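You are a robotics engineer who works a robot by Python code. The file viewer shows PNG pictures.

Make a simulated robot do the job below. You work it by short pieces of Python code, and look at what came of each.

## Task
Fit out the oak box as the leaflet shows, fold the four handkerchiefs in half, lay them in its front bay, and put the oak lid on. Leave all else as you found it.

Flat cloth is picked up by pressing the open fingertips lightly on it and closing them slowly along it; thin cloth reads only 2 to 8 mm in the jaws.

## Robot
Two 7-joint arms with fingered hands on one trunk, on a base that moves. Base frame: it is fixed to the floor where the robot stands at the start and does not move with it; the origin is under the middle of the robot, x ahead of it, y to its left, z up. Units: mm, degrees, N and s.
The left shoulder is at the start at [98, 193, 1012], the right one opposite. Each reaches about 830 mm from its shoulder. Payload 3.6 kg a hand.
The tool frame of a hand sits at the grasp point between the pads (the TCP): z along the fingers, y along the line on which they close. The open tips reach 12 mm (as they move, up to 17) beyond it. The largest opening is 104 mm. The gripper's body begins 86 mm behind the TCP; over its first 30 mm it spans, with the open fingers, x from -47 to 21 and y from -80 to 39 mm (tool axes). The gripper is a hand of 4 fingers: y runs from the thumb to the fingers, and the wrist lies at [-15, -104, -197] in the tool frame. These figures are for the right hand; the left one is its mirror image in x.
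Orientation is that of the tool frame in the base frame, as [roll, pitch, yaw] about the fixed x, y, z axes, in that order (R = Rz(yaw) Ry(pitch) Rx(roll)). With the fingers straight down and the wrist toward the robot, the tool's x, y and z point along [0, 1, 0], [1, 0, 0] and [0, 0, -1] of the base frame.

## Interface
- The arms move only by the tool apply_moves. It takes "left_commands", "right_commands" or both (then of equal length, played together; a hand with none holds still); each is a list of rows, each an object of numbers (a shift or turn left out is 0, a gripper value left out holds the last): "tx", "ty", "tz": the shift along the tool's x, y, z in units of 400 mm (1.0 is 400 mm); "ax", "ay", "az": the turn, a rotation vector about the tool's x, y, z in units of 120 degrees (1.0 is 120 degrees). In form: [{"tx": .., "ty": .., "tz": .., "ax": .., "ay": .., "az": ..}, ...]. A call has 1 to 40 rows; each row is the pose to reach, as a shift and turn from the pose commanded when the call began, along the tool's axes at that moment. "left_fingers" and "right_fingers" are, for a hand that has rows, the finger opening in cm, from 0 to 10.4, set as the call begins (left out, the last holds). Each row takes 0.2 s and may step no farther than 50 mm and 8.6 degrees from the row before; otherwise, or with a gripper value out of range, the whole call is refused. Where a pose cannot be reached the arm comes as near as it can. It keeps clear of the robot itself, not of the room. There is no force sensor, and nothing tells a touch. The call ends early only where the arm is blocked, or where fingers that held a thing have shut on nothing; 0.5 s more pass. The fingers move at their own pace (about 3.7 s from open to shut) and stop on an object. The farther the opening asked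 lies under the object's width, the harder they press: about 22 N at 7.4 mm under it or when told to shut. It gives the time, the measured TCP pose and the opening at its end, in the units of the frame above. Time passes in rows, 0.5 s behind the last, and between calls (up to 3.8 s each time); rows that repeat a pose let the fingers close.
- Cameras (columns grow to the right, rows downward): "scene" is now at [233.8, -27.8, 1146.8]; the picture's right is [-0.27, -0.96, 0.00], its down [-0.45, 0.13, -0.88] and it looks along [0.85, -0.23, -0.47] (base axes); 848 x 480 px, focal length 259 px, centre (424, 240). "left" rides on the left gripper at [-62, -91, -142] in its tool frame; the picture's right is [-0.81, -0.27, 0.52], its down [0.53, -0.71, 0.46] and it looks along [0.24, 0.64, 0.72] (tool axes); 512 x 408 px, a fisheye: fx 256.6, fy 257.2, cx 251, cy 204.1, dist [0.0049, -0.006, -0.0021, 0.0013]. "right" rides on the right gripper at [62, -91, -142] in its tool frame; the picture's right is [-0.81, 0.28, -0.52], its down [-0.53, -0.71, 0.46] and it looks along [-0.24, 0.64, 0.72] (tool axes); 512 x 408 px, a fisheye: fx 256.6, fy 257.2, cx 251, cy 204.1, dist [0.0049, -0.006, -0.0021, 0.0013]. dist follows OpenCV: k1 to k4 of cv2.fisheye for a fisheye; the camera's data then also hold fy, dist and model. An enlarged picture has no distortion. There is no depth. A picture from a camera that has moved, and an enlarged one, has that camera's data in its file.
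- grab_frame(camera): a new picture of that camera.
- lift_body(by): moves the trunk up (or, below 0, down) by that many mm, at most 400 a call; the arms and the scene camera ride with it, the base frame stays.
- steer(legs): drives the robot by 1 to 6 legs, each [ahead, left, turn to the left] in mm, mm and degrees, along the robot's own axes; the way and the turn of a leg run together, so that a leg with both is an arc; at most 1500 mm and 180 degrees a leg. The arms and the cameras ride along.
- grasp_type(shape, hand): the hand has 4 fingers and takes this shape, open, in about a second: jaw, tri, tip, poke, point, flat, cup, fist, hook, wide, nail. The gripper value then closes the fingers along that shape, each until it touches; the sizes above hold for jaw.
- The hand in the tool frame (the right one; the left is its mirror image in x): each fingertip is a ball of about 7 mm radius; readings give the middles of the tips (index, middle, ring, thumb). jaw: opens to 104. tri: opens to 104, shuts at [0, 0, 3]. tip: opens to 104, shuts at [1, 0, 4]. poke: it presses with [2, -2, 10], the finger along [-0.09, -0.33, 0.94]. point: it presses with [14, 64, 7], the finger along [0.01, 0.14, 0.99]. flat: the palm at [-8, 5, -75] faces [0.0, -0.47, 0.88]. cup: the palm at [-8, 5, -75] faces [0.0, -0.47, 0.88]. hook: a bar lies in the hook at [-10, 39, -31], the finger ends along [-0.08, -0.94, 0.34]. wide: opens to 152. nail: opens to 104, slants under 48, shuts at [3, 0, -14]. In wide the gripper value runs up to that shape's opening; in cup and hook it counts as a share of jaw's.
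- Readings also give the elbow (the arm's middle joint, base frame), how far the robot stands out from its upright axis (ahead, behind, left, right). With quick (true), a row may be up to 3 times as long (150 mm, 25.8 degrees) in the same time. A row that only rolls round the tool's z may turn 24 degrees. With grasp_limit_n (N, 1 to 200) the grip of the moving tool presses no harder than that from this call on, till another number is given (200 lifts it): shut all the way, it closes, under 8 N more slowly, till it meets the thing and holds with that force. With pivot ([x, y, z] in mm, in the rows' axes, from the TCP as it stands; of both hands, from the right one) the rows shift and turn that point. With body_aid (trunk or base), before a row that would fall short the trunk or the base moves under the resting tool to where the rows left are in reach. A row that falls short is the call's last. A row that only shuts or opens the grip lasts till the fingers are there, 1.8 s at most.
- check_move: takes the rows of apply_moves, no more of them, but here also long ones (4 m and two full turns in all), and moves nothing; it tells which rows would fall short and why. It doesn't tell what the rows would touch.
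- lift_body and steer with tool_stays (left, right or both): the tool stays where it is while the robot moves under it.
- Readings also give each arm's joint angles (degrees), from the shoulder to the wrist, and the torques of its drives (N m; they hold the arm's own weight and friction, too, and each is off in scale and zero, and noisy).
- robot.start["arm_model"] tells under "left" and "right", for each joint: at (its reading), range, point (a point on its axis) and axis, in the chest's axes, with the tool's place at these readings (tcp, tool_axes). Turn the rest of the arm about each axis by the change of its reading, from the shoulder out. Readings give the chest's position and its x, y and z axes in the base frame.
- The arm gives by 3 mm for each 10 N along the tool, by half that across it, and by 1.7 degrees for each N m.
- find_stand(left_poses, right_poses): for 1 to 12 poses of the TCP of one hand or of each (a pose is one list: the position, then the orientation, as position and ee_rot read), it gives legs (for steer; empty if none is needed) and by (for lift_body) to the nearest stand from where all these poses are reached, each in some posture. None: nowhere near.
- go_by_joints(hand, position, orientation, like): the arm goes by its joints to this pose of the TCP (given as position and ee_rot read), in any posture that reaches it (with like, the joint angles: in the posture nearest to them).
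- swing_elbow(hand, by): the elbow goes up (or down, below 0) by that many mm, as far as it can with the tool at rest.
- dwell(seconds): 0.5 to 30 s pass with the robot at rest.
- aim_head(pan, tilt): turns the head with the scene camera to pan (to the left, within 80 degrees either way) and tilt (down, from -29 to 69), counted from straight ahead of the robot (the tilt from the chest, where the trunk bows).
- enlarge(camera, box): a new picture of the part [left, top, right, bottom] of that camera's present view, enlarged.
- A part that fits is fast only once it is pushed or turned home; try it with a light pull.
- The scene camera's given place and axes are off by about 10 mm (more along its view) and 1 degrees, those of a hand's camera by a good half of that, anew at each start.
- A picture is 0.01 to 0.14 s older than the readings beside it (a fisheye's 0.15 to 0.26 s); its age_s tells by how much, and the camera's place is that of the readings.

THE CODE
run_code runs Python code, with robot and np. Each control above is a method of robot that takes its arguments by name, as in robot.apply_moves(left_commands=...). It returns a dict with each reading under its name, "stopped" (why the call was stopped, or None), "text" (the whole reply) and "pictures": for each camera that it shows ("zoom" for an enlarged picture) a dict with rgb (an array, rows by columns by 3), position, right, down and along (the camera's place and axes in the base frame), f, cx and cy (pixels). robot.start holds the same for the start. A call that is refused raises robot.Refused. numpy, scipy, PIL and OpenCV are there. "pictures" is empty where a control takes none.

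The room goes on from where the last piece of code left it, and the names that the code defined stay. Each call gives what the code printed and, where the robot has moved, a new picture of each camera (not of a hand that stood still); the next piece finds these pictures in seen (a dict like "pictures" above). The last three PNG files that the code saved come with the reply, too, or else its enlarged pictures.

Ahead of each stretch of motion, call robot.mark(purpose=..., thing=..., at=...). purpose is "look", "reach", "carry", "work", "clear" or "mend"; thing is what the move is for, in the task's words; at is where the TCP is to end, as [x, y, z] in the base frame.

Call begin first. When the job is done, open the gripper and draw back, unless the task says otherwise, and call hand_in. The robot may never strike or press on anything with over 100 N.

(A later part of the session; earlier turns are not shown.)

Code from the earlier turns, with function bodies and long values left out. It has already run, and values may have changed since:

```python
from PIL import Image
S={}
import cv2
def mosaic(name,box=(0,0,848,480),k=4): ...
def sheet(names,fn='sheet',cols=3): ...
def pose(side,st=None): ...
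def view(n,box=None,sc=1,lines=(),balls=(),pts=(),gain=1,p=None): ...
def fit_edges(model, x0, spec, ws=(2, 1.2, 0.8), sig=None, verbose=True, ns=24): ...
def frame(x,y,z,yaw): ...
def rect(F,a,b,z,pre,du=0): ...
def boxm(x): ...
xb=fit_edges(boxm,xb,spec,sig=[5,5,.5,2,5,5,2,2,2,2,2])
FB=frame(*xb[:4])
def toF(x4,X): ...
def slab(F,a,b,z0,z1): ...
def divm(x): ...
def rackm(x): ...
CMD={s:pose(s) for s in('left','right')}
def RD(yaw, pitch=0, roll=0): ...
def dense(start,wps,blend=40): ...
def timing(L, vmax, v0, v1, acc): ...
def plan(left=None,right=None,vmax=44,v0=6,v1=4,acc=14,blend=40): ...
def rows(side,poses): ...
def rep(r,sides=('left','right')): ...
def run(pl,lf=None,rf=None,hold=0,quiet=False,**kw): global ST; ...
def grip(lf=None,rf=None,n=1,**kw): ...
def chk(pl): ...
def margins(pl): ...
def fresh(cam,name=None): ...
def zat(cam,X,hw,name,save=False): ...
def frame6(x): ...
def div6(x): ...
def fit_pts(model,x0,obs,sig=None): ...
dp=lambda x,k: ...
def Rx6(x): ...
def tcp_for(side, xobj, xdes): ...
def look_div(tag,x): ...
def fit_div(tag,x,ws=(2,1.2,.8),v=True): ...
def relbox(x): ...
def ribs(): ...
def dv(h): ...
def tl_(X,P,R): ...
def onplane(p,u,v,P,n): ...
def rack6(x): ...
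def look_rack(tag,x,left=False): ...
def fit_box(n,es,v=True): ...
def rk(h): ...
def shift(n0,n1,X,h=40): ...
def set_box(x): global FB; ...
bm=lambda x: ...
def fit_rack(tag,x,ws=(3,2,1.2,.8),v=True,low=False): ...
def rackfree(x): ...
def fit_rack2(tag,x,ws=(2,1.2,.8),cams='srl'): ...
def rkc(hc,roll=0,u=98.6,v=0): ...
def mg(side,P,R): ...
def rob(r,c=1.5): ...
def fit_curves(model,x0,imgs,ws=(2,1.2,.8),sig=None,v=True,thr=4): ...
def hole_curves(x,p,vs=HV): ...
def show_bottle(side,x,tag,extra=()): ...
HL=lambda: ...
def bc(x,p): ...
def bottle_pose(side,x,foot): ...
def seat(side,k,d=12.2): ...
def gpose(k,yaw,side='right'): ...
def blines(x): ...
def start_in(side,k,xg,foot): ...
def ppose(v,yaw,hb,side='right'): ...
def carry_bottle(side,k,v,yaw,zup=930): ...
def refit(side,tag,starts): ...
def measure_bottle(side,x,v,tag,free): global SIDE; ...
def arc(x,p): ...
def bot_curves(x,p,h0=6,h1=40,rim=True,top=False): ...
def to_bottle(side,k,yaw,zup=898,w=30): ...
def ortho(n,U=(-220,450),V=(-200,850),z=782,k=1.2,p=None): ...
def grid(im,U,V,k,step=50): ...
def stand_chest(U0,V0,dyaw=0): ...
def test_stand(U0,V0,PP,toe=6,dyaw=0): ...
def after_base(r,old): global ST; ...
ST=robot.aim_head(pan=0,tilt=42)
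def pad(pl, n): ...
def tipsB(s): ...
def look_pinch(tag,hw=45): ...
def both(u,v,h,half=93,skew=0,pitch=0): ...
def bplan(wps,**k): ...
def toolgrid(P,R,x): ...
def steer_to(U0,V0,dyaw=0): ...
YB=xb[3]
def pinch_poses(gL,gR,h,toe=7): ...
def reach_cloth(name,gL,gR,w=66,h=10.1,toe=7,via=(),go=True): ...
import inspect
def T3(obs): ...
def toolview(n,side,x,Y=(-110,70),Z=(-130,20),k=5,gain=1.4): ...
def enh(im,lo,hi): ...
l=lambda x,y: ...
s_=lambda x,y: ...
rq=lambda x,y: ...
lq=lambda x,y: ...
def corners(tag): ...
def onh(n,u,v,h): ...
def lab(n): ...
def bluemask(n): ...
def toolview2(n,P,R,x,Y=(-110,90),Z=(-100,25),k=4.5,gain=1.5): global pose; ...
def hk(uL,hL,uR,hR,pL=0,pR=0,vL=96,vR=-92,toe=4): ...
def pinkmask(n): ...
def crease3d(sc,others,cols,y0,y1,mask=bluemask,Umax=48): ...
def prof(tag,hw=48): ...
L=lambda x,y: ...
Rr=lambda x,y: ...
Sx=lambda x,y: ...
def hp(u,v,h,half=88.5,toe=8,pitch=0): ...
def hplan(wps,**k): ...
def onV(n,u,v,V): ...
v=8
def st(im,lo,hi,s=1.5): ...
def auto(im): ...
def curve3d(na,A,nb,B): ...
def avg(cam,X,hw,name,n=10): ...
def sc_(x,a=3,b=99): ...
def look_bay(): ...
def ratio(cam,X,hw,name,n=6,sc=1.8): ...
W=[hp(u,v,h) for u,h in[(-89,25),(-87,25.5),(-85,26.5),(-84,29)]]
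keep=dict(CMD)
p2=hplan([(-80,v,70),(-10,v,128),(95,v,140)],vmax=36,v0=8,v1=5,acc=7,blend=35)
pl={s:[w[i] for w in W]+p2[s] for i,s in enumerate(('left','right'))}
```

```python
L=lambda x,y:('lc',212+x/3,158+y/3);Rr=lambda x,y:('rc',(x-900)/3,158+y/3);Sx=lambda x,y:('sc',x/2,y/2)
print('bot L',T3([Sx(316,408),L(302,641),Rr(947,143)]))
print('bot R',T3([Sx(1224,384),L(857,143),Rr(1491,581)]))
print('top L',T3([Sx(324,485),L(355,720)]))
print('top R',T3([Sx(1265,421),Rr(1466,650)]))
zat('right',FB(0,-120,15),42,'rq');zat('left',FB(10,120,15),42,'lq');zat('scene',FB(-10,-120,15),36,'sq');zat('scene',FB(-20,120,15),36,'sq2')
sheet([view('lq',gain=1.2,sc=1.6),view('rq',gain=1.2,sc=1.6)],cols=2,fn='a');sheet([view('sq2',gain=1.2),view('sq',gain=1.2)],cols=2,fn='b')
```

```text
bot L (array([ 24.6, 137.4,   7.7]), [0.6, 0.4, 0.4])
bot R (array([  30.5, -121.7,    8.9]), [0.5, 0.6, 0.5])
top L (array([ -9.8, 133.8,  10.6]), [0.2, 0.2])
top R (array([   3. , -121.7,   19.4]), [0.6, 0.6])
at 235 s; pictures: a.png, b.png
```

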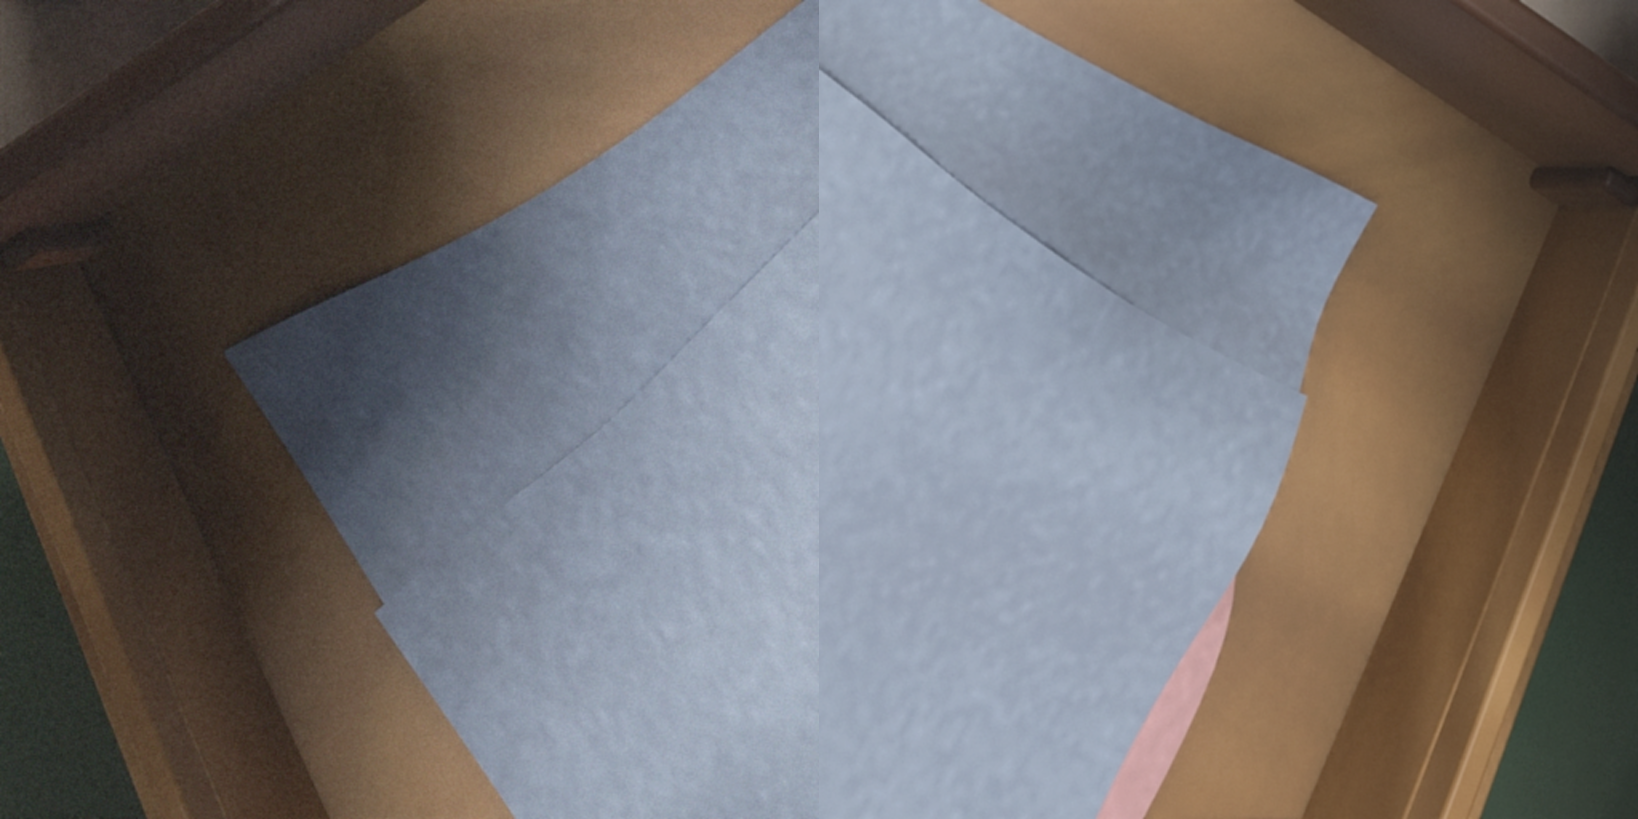

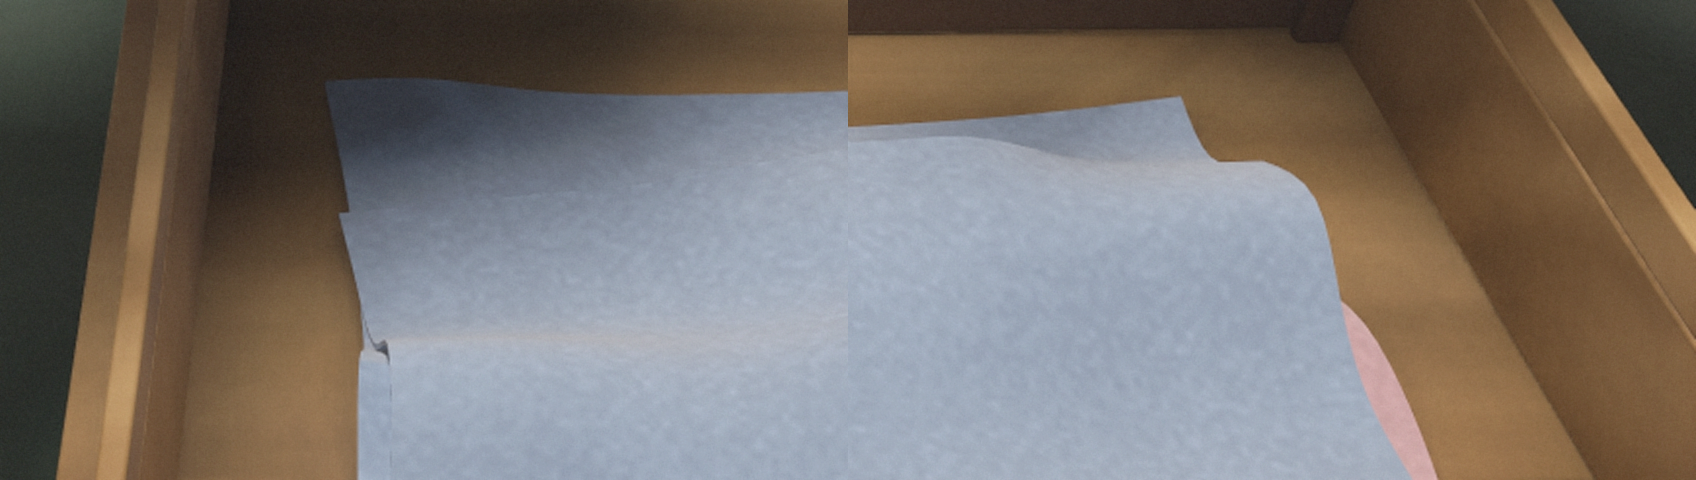

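```python
print(onV('sq2',362,352,131))
for U0 in(-430,-460,-490):
  for V0 in(520,580,640):
    print(U0,V0,test_stand(U0,V0,[(250,661,60),(250,661,10),(250,661,140),(200,620,208)]))
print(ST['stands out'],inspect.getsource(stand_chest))
```

```text
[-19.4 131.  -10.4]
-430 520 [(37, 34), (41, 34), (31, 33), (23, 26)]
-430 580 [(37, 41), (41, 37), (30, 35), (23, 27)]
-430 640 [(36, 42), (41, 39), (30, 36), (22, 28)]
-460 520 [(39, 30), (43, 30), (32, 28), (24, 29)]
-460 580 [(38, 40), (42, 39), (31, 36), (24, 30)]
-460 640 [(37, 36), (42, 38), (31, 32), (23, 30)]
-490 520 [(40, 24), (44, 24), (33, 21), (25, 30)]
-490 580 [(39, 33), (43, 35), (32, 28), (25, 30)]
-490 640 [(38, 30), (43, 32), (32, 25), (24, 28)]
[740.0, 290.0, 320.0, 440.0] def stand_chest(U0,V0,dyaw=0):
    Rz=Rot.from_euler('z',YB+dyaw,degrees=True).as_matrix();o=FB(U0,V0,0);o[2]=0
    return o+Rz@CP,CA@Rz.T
at 235 s; pictures: none, as the robot has not moved
```

```python
robot.mark(purpose="reach", thing="white handkerchief", at=FB(180,385,140).tolist())
steer_to(-490,570)
mosaic('m50',(212,100,636,340))
U=(80,440);V=(180,840)
Image.fromarray(grid(ortho('m50',U,V,z=xb[2]+.5,k=2.8),U,V,2.8,step=20)).save('a.png')
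```

```text
t 240.0 base [59.5, 890.8, 8.1] [-491.85  570.07 -781.4 ] None {'left': array([185.73, 564.36, 140.1 ]), 'right': array([184.66, 386.63, 139.8 ])}
at 240 s; pictures: scene, right, left, a.png
```

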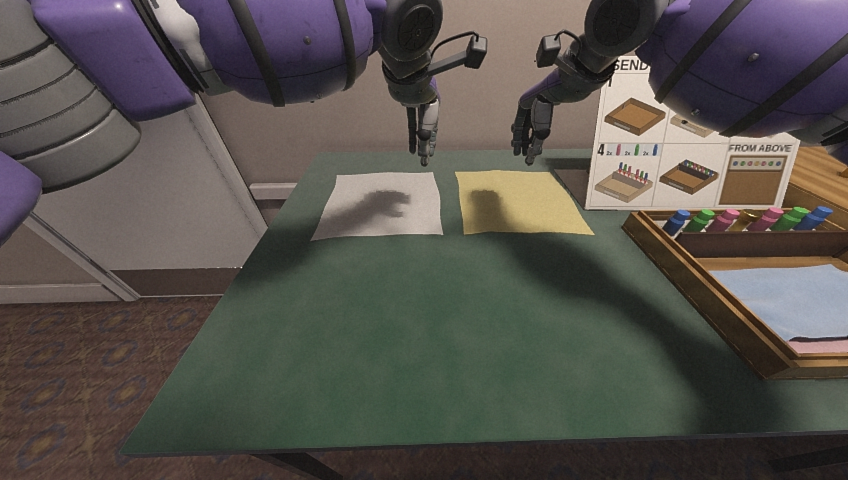

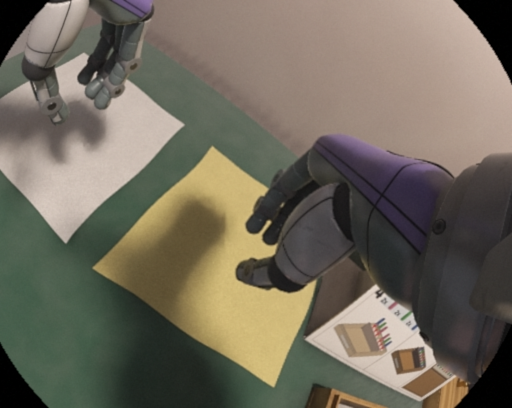

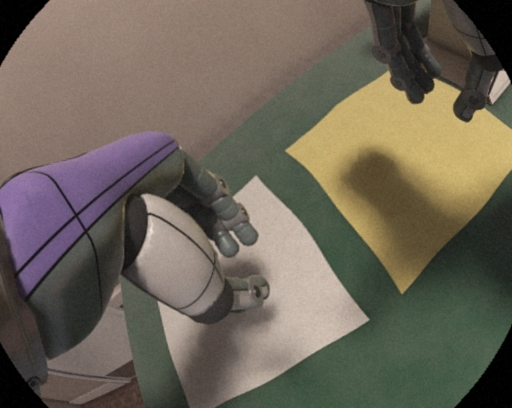

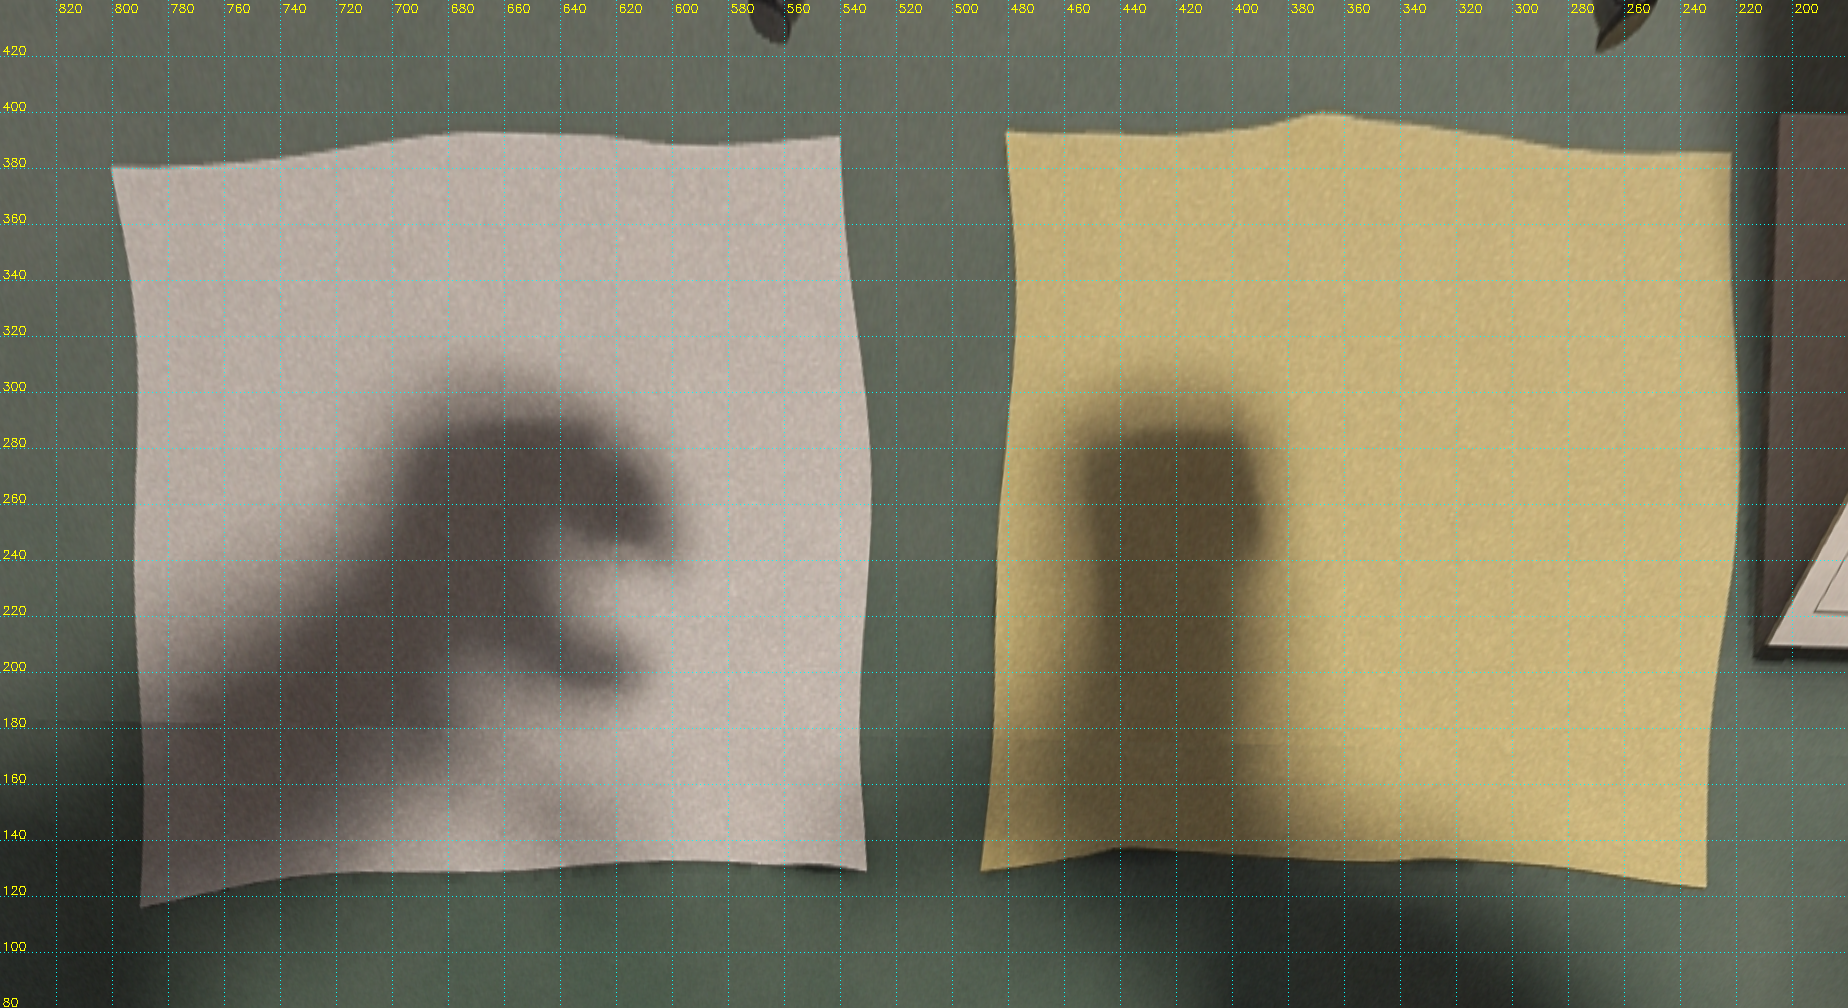

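```python
def pinch_poses(gL,gR,h,toe=7,pitch=0.5):
    dy=-np.degrees(np.arctan2(gL[0]-gR[0],gL[1]-gR[1]))
    return (FB(*gL,h),RD(YB+dy-toe,pitch)),(FB(*gR,h),RD(YB+dy+toe,pitch))
gL,gR=(243.5,759),(251.5,563)
reach_cloth('white handkerchief',gL,gR,w=60,h=10.0,toe=5)
look_pinch('w0')
```

```text
left [30, 31, 32, 33, 35, 36, 38, 40, 41, 42, 43] [127.  35. -95.  68.  69. -54.  40.]
right [27, 28, 30, 31, 32, 32, 32, 31, 31, 31, 31] [ 122.    8.  -84.   51. -122.   61. -139.]
left t 242.5 pos [ 757.3 1190.5  792.7] err [-0.04  0.61  1.3 ] rot [179.6, -0.1, 96.1] w 60.5 q [126.0, 34.9, -93.3, 68.0, 68.0, -55.0, 39.0]
right t 242.5 pos [795.1 998.1 792.1] err [-0.1   0.69  0.7 ] rot [179.5, -0.1, 106.0] w 58.5 q [121.5, 7.7, -83.6, 51.2, -121.6, 60.9, -138.6]
[[280.3, 752.3, 7.4], [281.2, 768.6, 7.9], [281.9, 785.6, 10.5], [205.4, 761.2, 7.7]]
[[286.2, 574.6, 7.1], [290.0, 557.6, 6.7], [292.6, 541.0, 10.8], [213.7, 559.4, 6.7]]
at 242 s; pictures: scene, right, left, sheet.png
```

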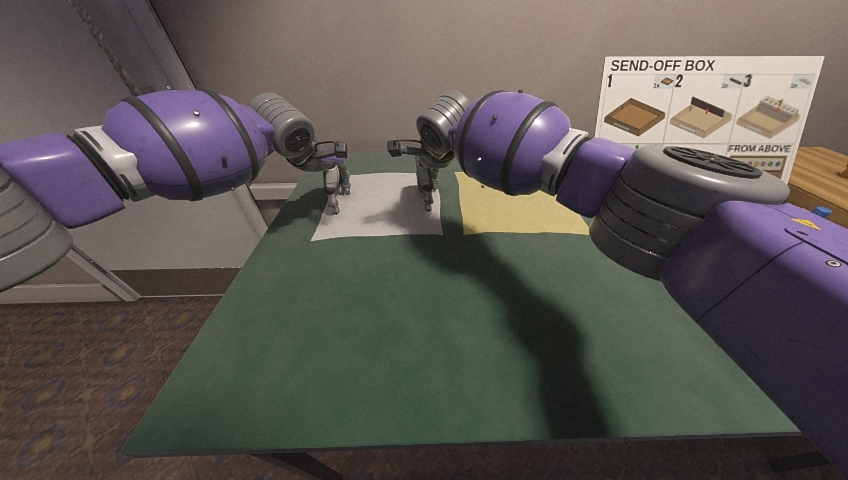

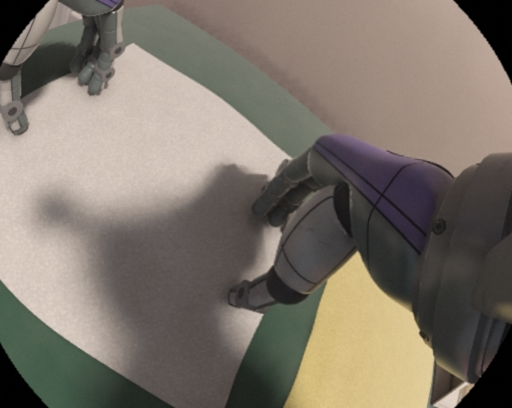

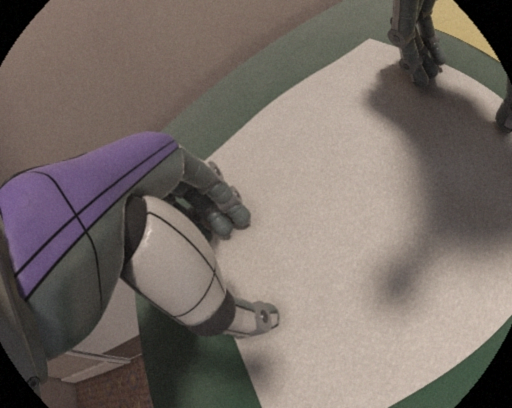

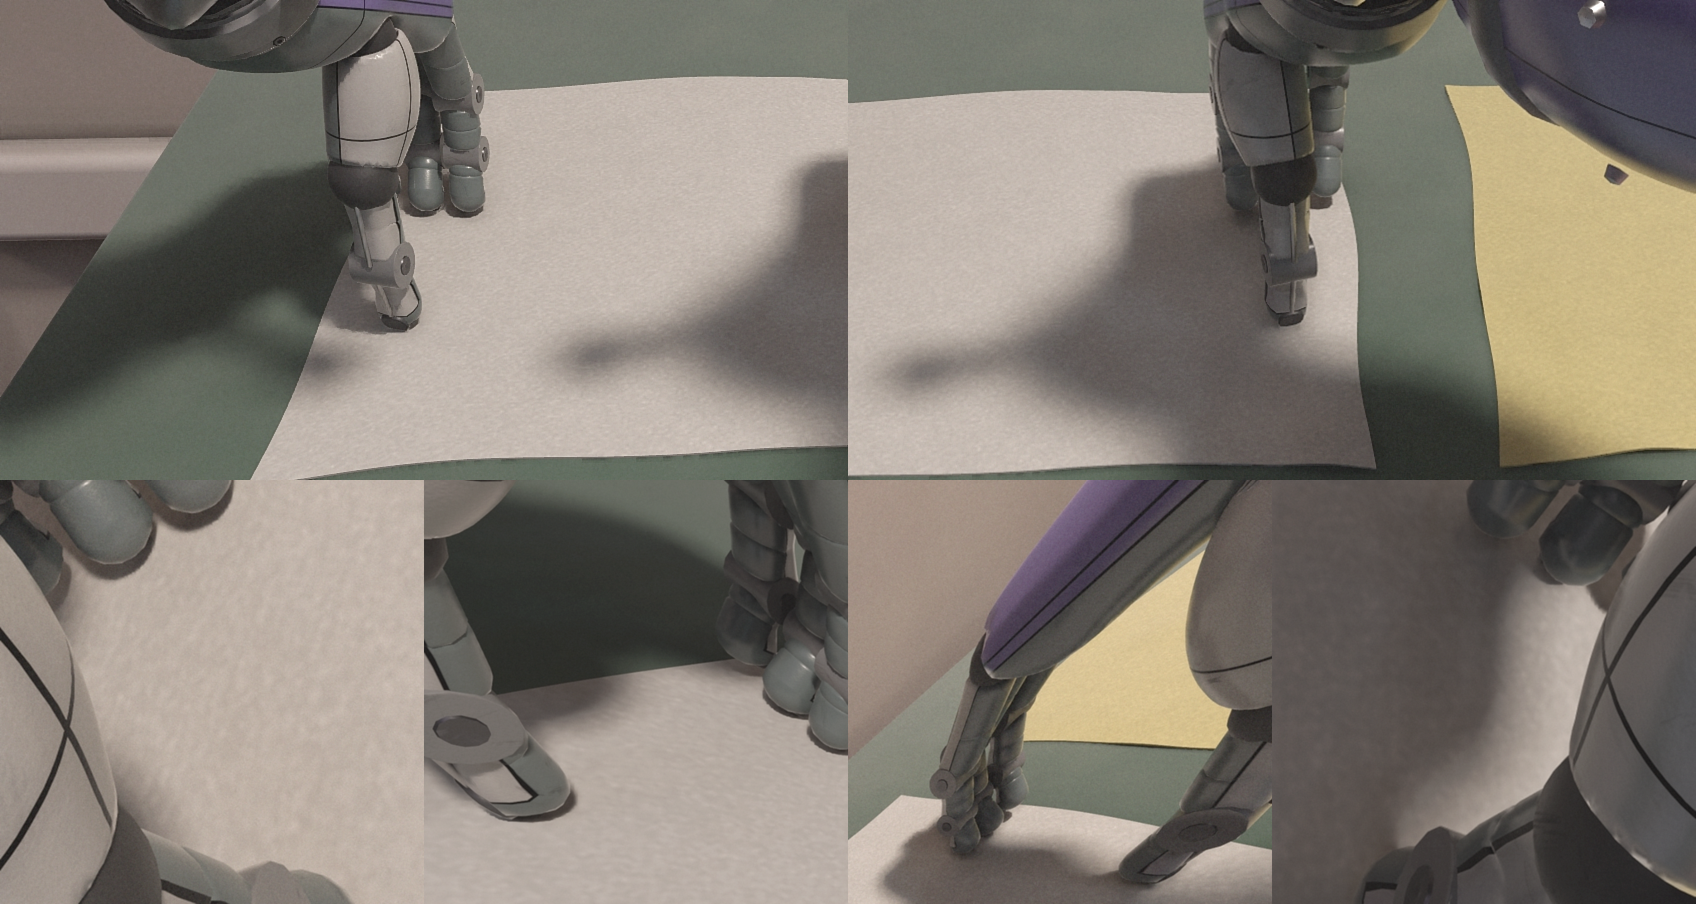

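```python
PL=pinch_poses(gL,gR,10.5,5)[0];PR=pinch_poses(gL,gR,10.1,5)[1]
robot.mark(purpose="work", thing="white handkerchief", at=PR[0].tolist())
run({'left':[PL]*2,'right':[PR]*2},lf=22,rf=22,grasp_limit_n=6)
for s in('left','right'):print(tipsB(s).round(1).tolist())
def look2(tag,hw=45):
    prof(tag,hw);P=(pose('left')[0]+pose('right')[0])/2
    zat('scene',P,110,'sc'+tag);Image.fromarray(view('sc'+tag,gain=1.1,sc=2)).save('b.png')
look2('w1')
```

```text
left t 244.0 pos [ 757.  1190.2  792. ] err [-0.34  0.31  0.1 ] rot [179.7, -0.1, 96.1] w 20.4 q [126.0, 34.9, -93.3, 68.0, 68.0, -55.1, 39.0]
right t 244.0 pos [794.8 997.9 792.3] err [-0.4   0.49  0.8 ] rot [179.6, -0.1, 106.0] w 22.1 q [121.5, 7.7, -83.6, 51.3, -121.5, 61.1, -138.7]
[[256.6, 752.7, 7.7], [259.4, 770.1, 7.4], [257.1, 786.5, 10.4], [227.1, 760.6, 8.3]]
[[267.9, 571.4, 6.9], [270.7, 554.7, 6.8], [272.8, 538.0, 10.0], [232.5, 561.2, 8.7]]
at 244 s; pictures: scene, right, left, a.png, b.png
```

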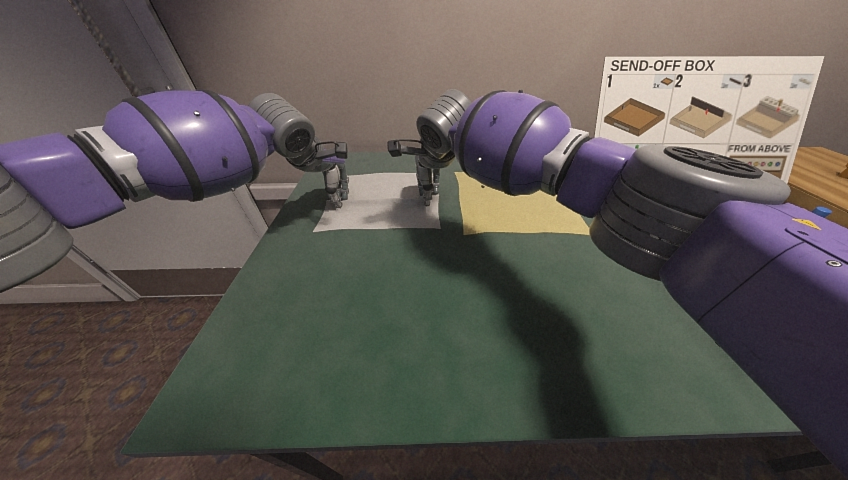

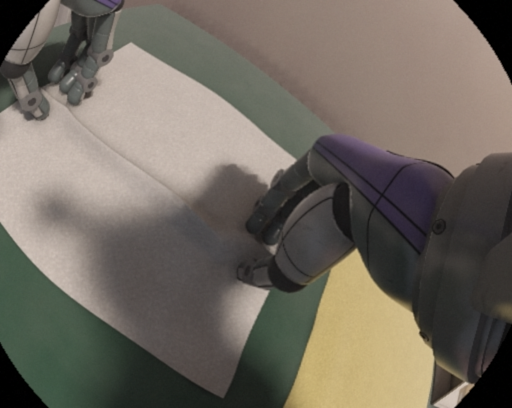

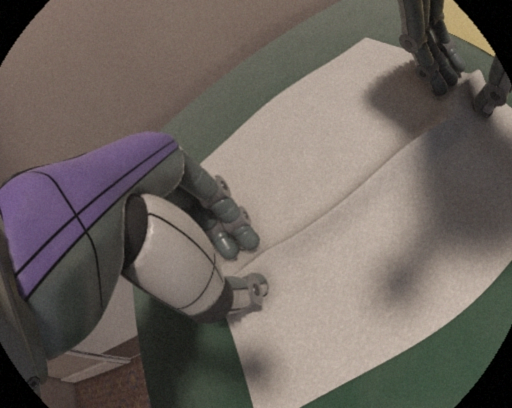

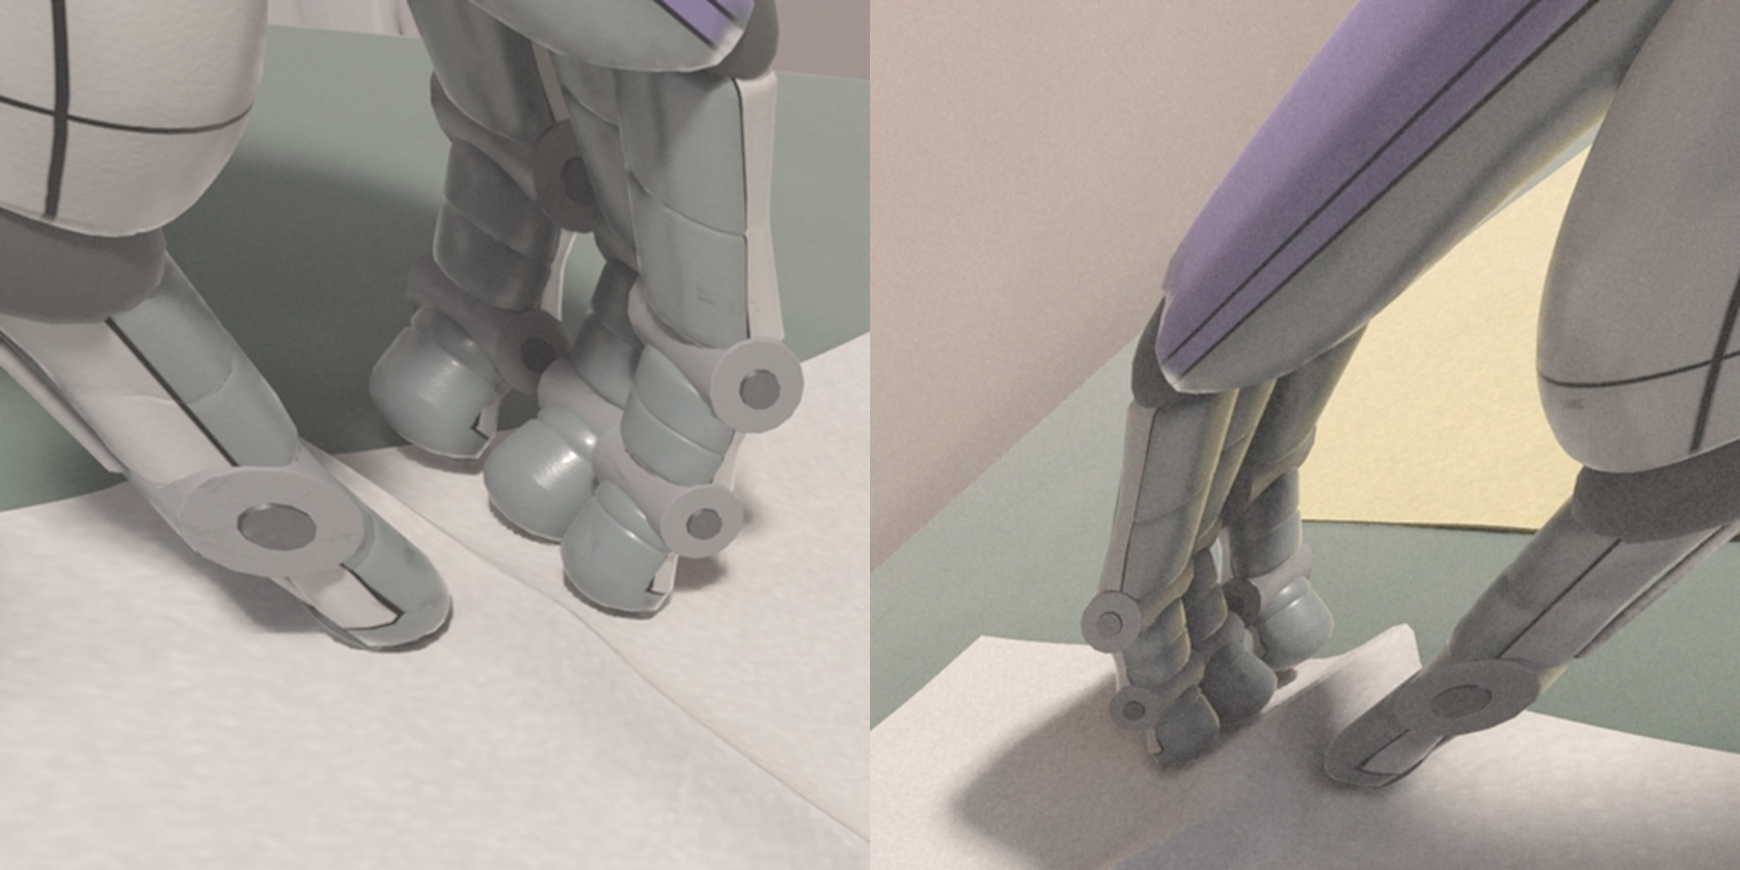

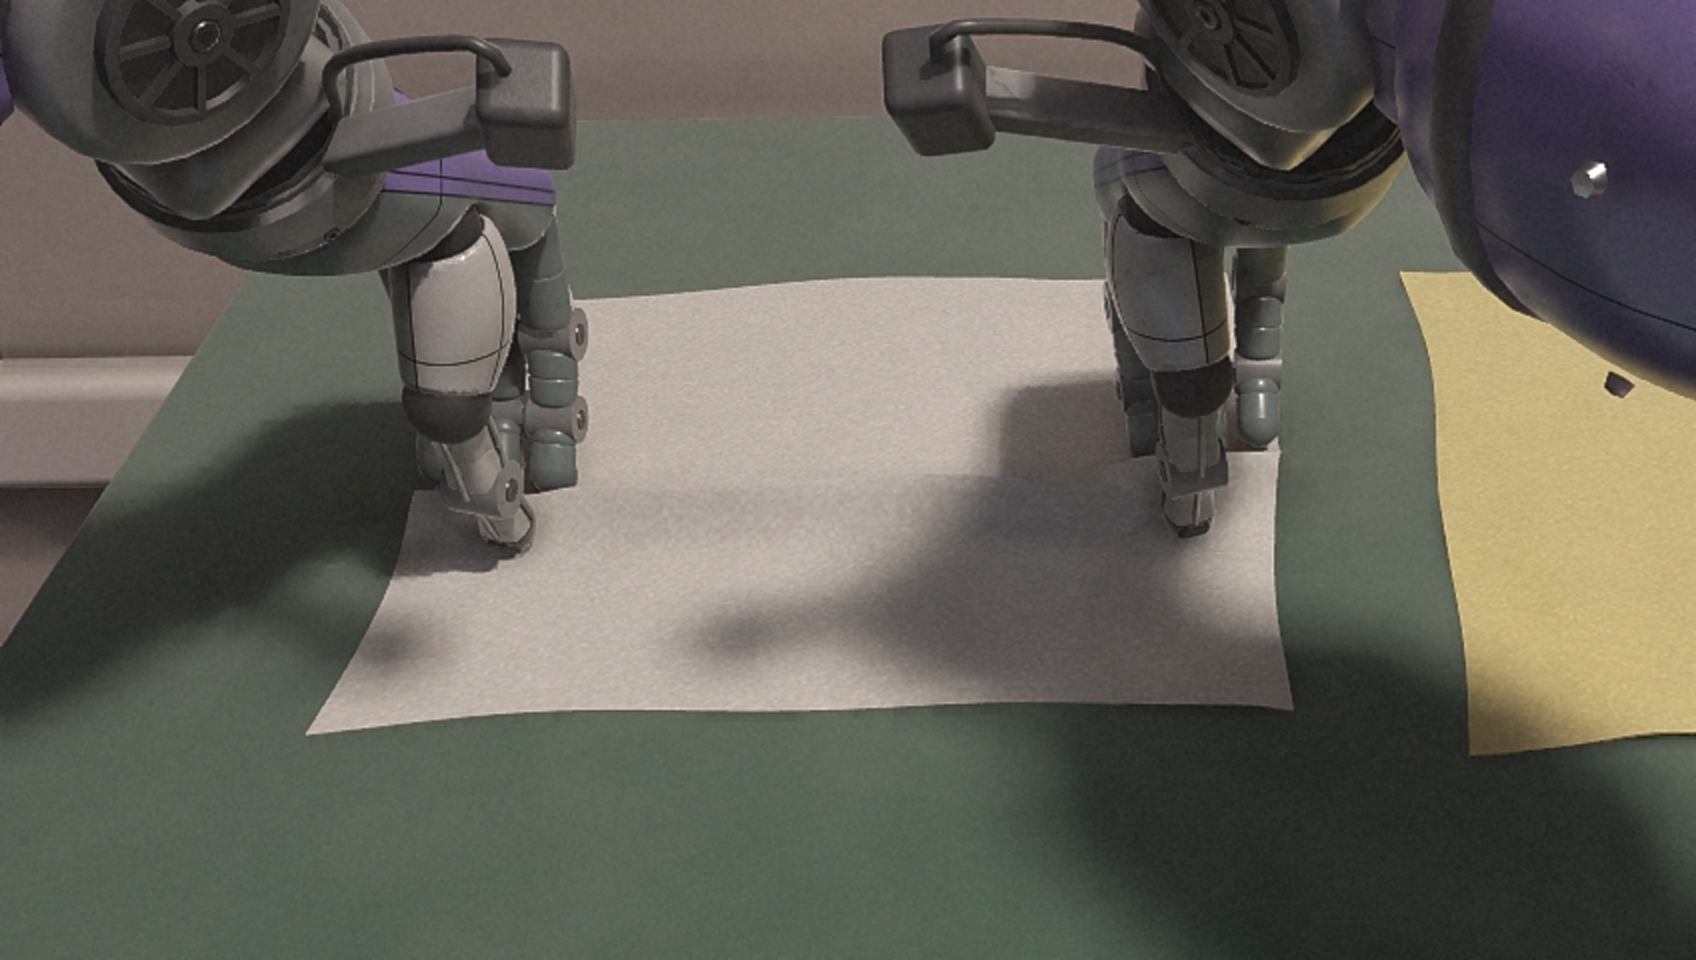

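```python
print(onh('scw1',306/2,735/2,.5),onh('scw1',1294/2,710/2,.5),onh('scw1',900/2,276/2,.5))
PL=pinch_poses(gL,gR,10.2,5)[0];PR=pinch_poses(gL,gR,10.1,5)[1]
run({'left':[PL]*2,'right':[PR]*2},lf=0,rf=0,grasp_limit_n=6)
for s in('left','right'):print(tipsB(s).round(1).tolist())
look2('w2')
```

```text
[143.4 794.5   0.5] [148.7 534.5   0.5] [394.2 659.6   0.5]
left t 246.0 pos [ 757.2 1190.   793. ] err [-0.14  0.11  1.4 ] rot [179.6, -0.1, 96.1] w 4.4 q [126.0, 34.9, -93.2, 68.0, 68.1, -55.1, 39.0]
right t 246.0 pos [794.9 997.8 793.3] err [-0.3   0.39  1.8 ] rot [179.5, -0.1, 106.0] w 0.0 q [121.6, 7.7, -83.6, 51.3, -121.5, 61.1, -138.7]
[[250.3, 753.1, 7.2], [250.5, 769.6, 8.2], [248.2, 787.2, 11.6], [235.1, 760.2, 9.6]]
[[256.6, 570.1, 7.0], [257.6, 552.7, 6.9], [254.3, 535.3, 11.3], [242.6, 562.0, 7.0]]
at 246 s; pictures: scene, right, left, a.png, b.png
```

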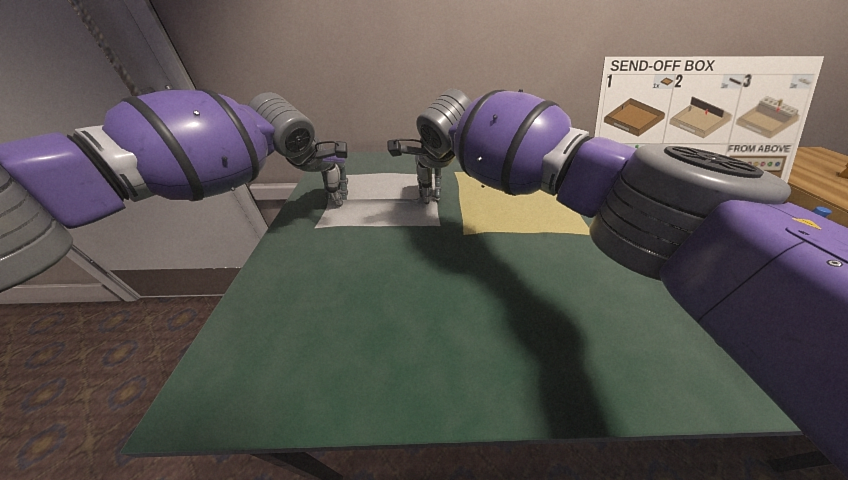

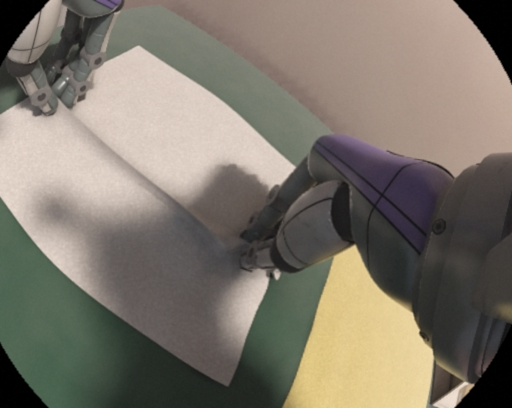

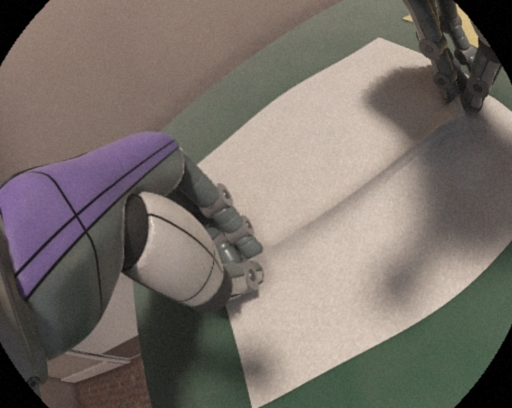

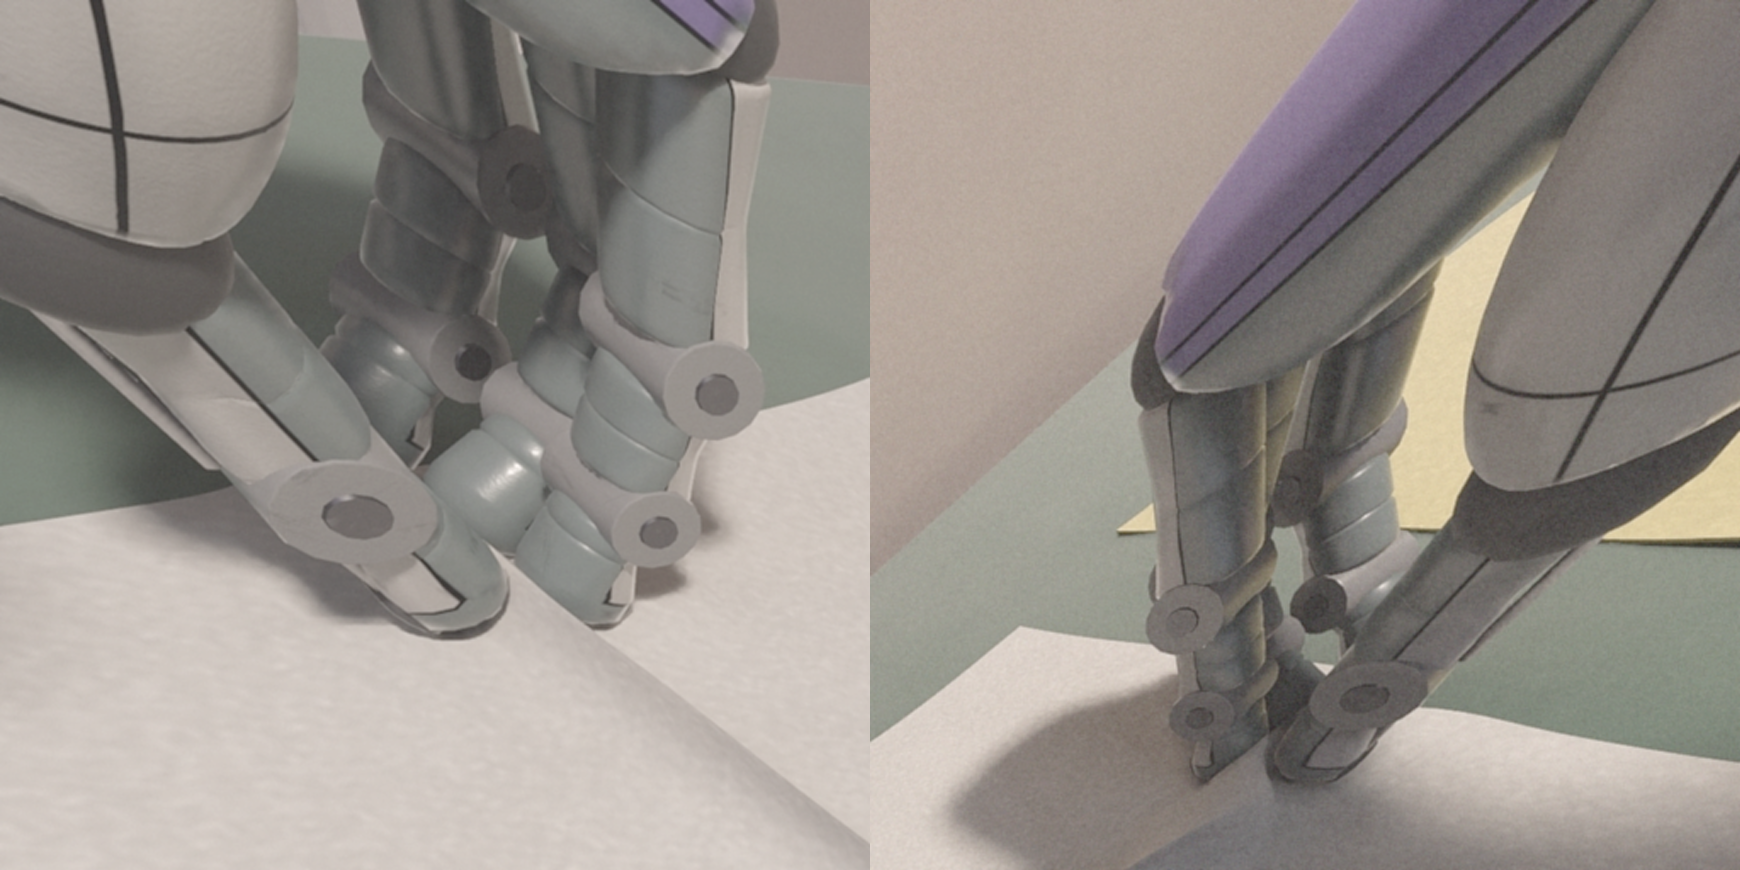

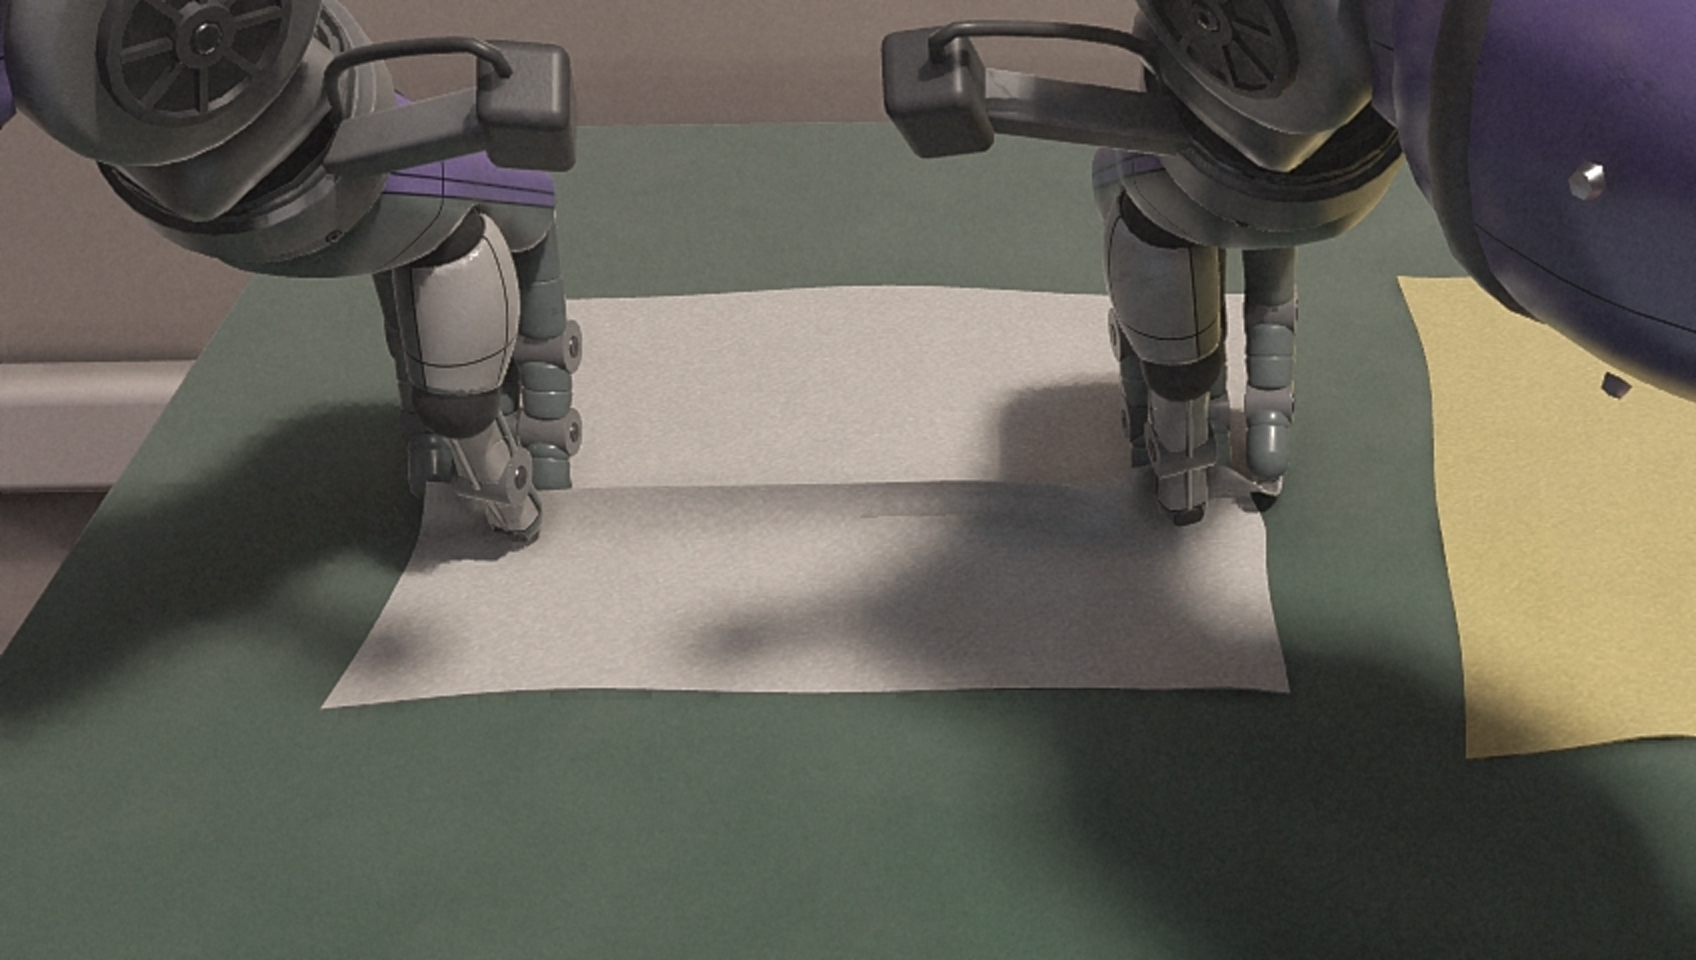

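```python
print(onh('scw2',321/2,709/2,.5),onh('scw2',1290/2,692/2,.5),onh('scw2',900/2,286/2,.5))
W=[pinch_poses(gL,gR,h,5) for h in(11.5,13,16,21,28,37,48,60,70,76)]
robot.mark(purpose="carry", thing="white handkerchief", at=W[-1][1][0].tolist())
run({'left':[w[0] for w in W],'right':[w[1] for w in W]},lf=0,rf=0)
look2('w3')
```

```text
[155.5 794.7   0.5] [157.7 534.5   0.5] [390.5 659.1   0.5]
left t 248.5 pos [ 756.9 1190.4  856.9] err [-0.44  0.51 -0.5 ] rot [179.7, -0.1, 96.1] w 2.7 q [132.6, 34.9, -92.0, 68.0, 72.7, -61.3, 36.0]
right t 248.5 pos [795.2 997.5 857.5] err [-0.    0.09  0.1 ] rot [179.5, -0.1, 106.0] w 0.0 q [127.7, 7.6, -81.3, 51.2, -117.7, 66.8, -141.2]
at 248 s; pictures: scene, right, left, a.png, b.png
```

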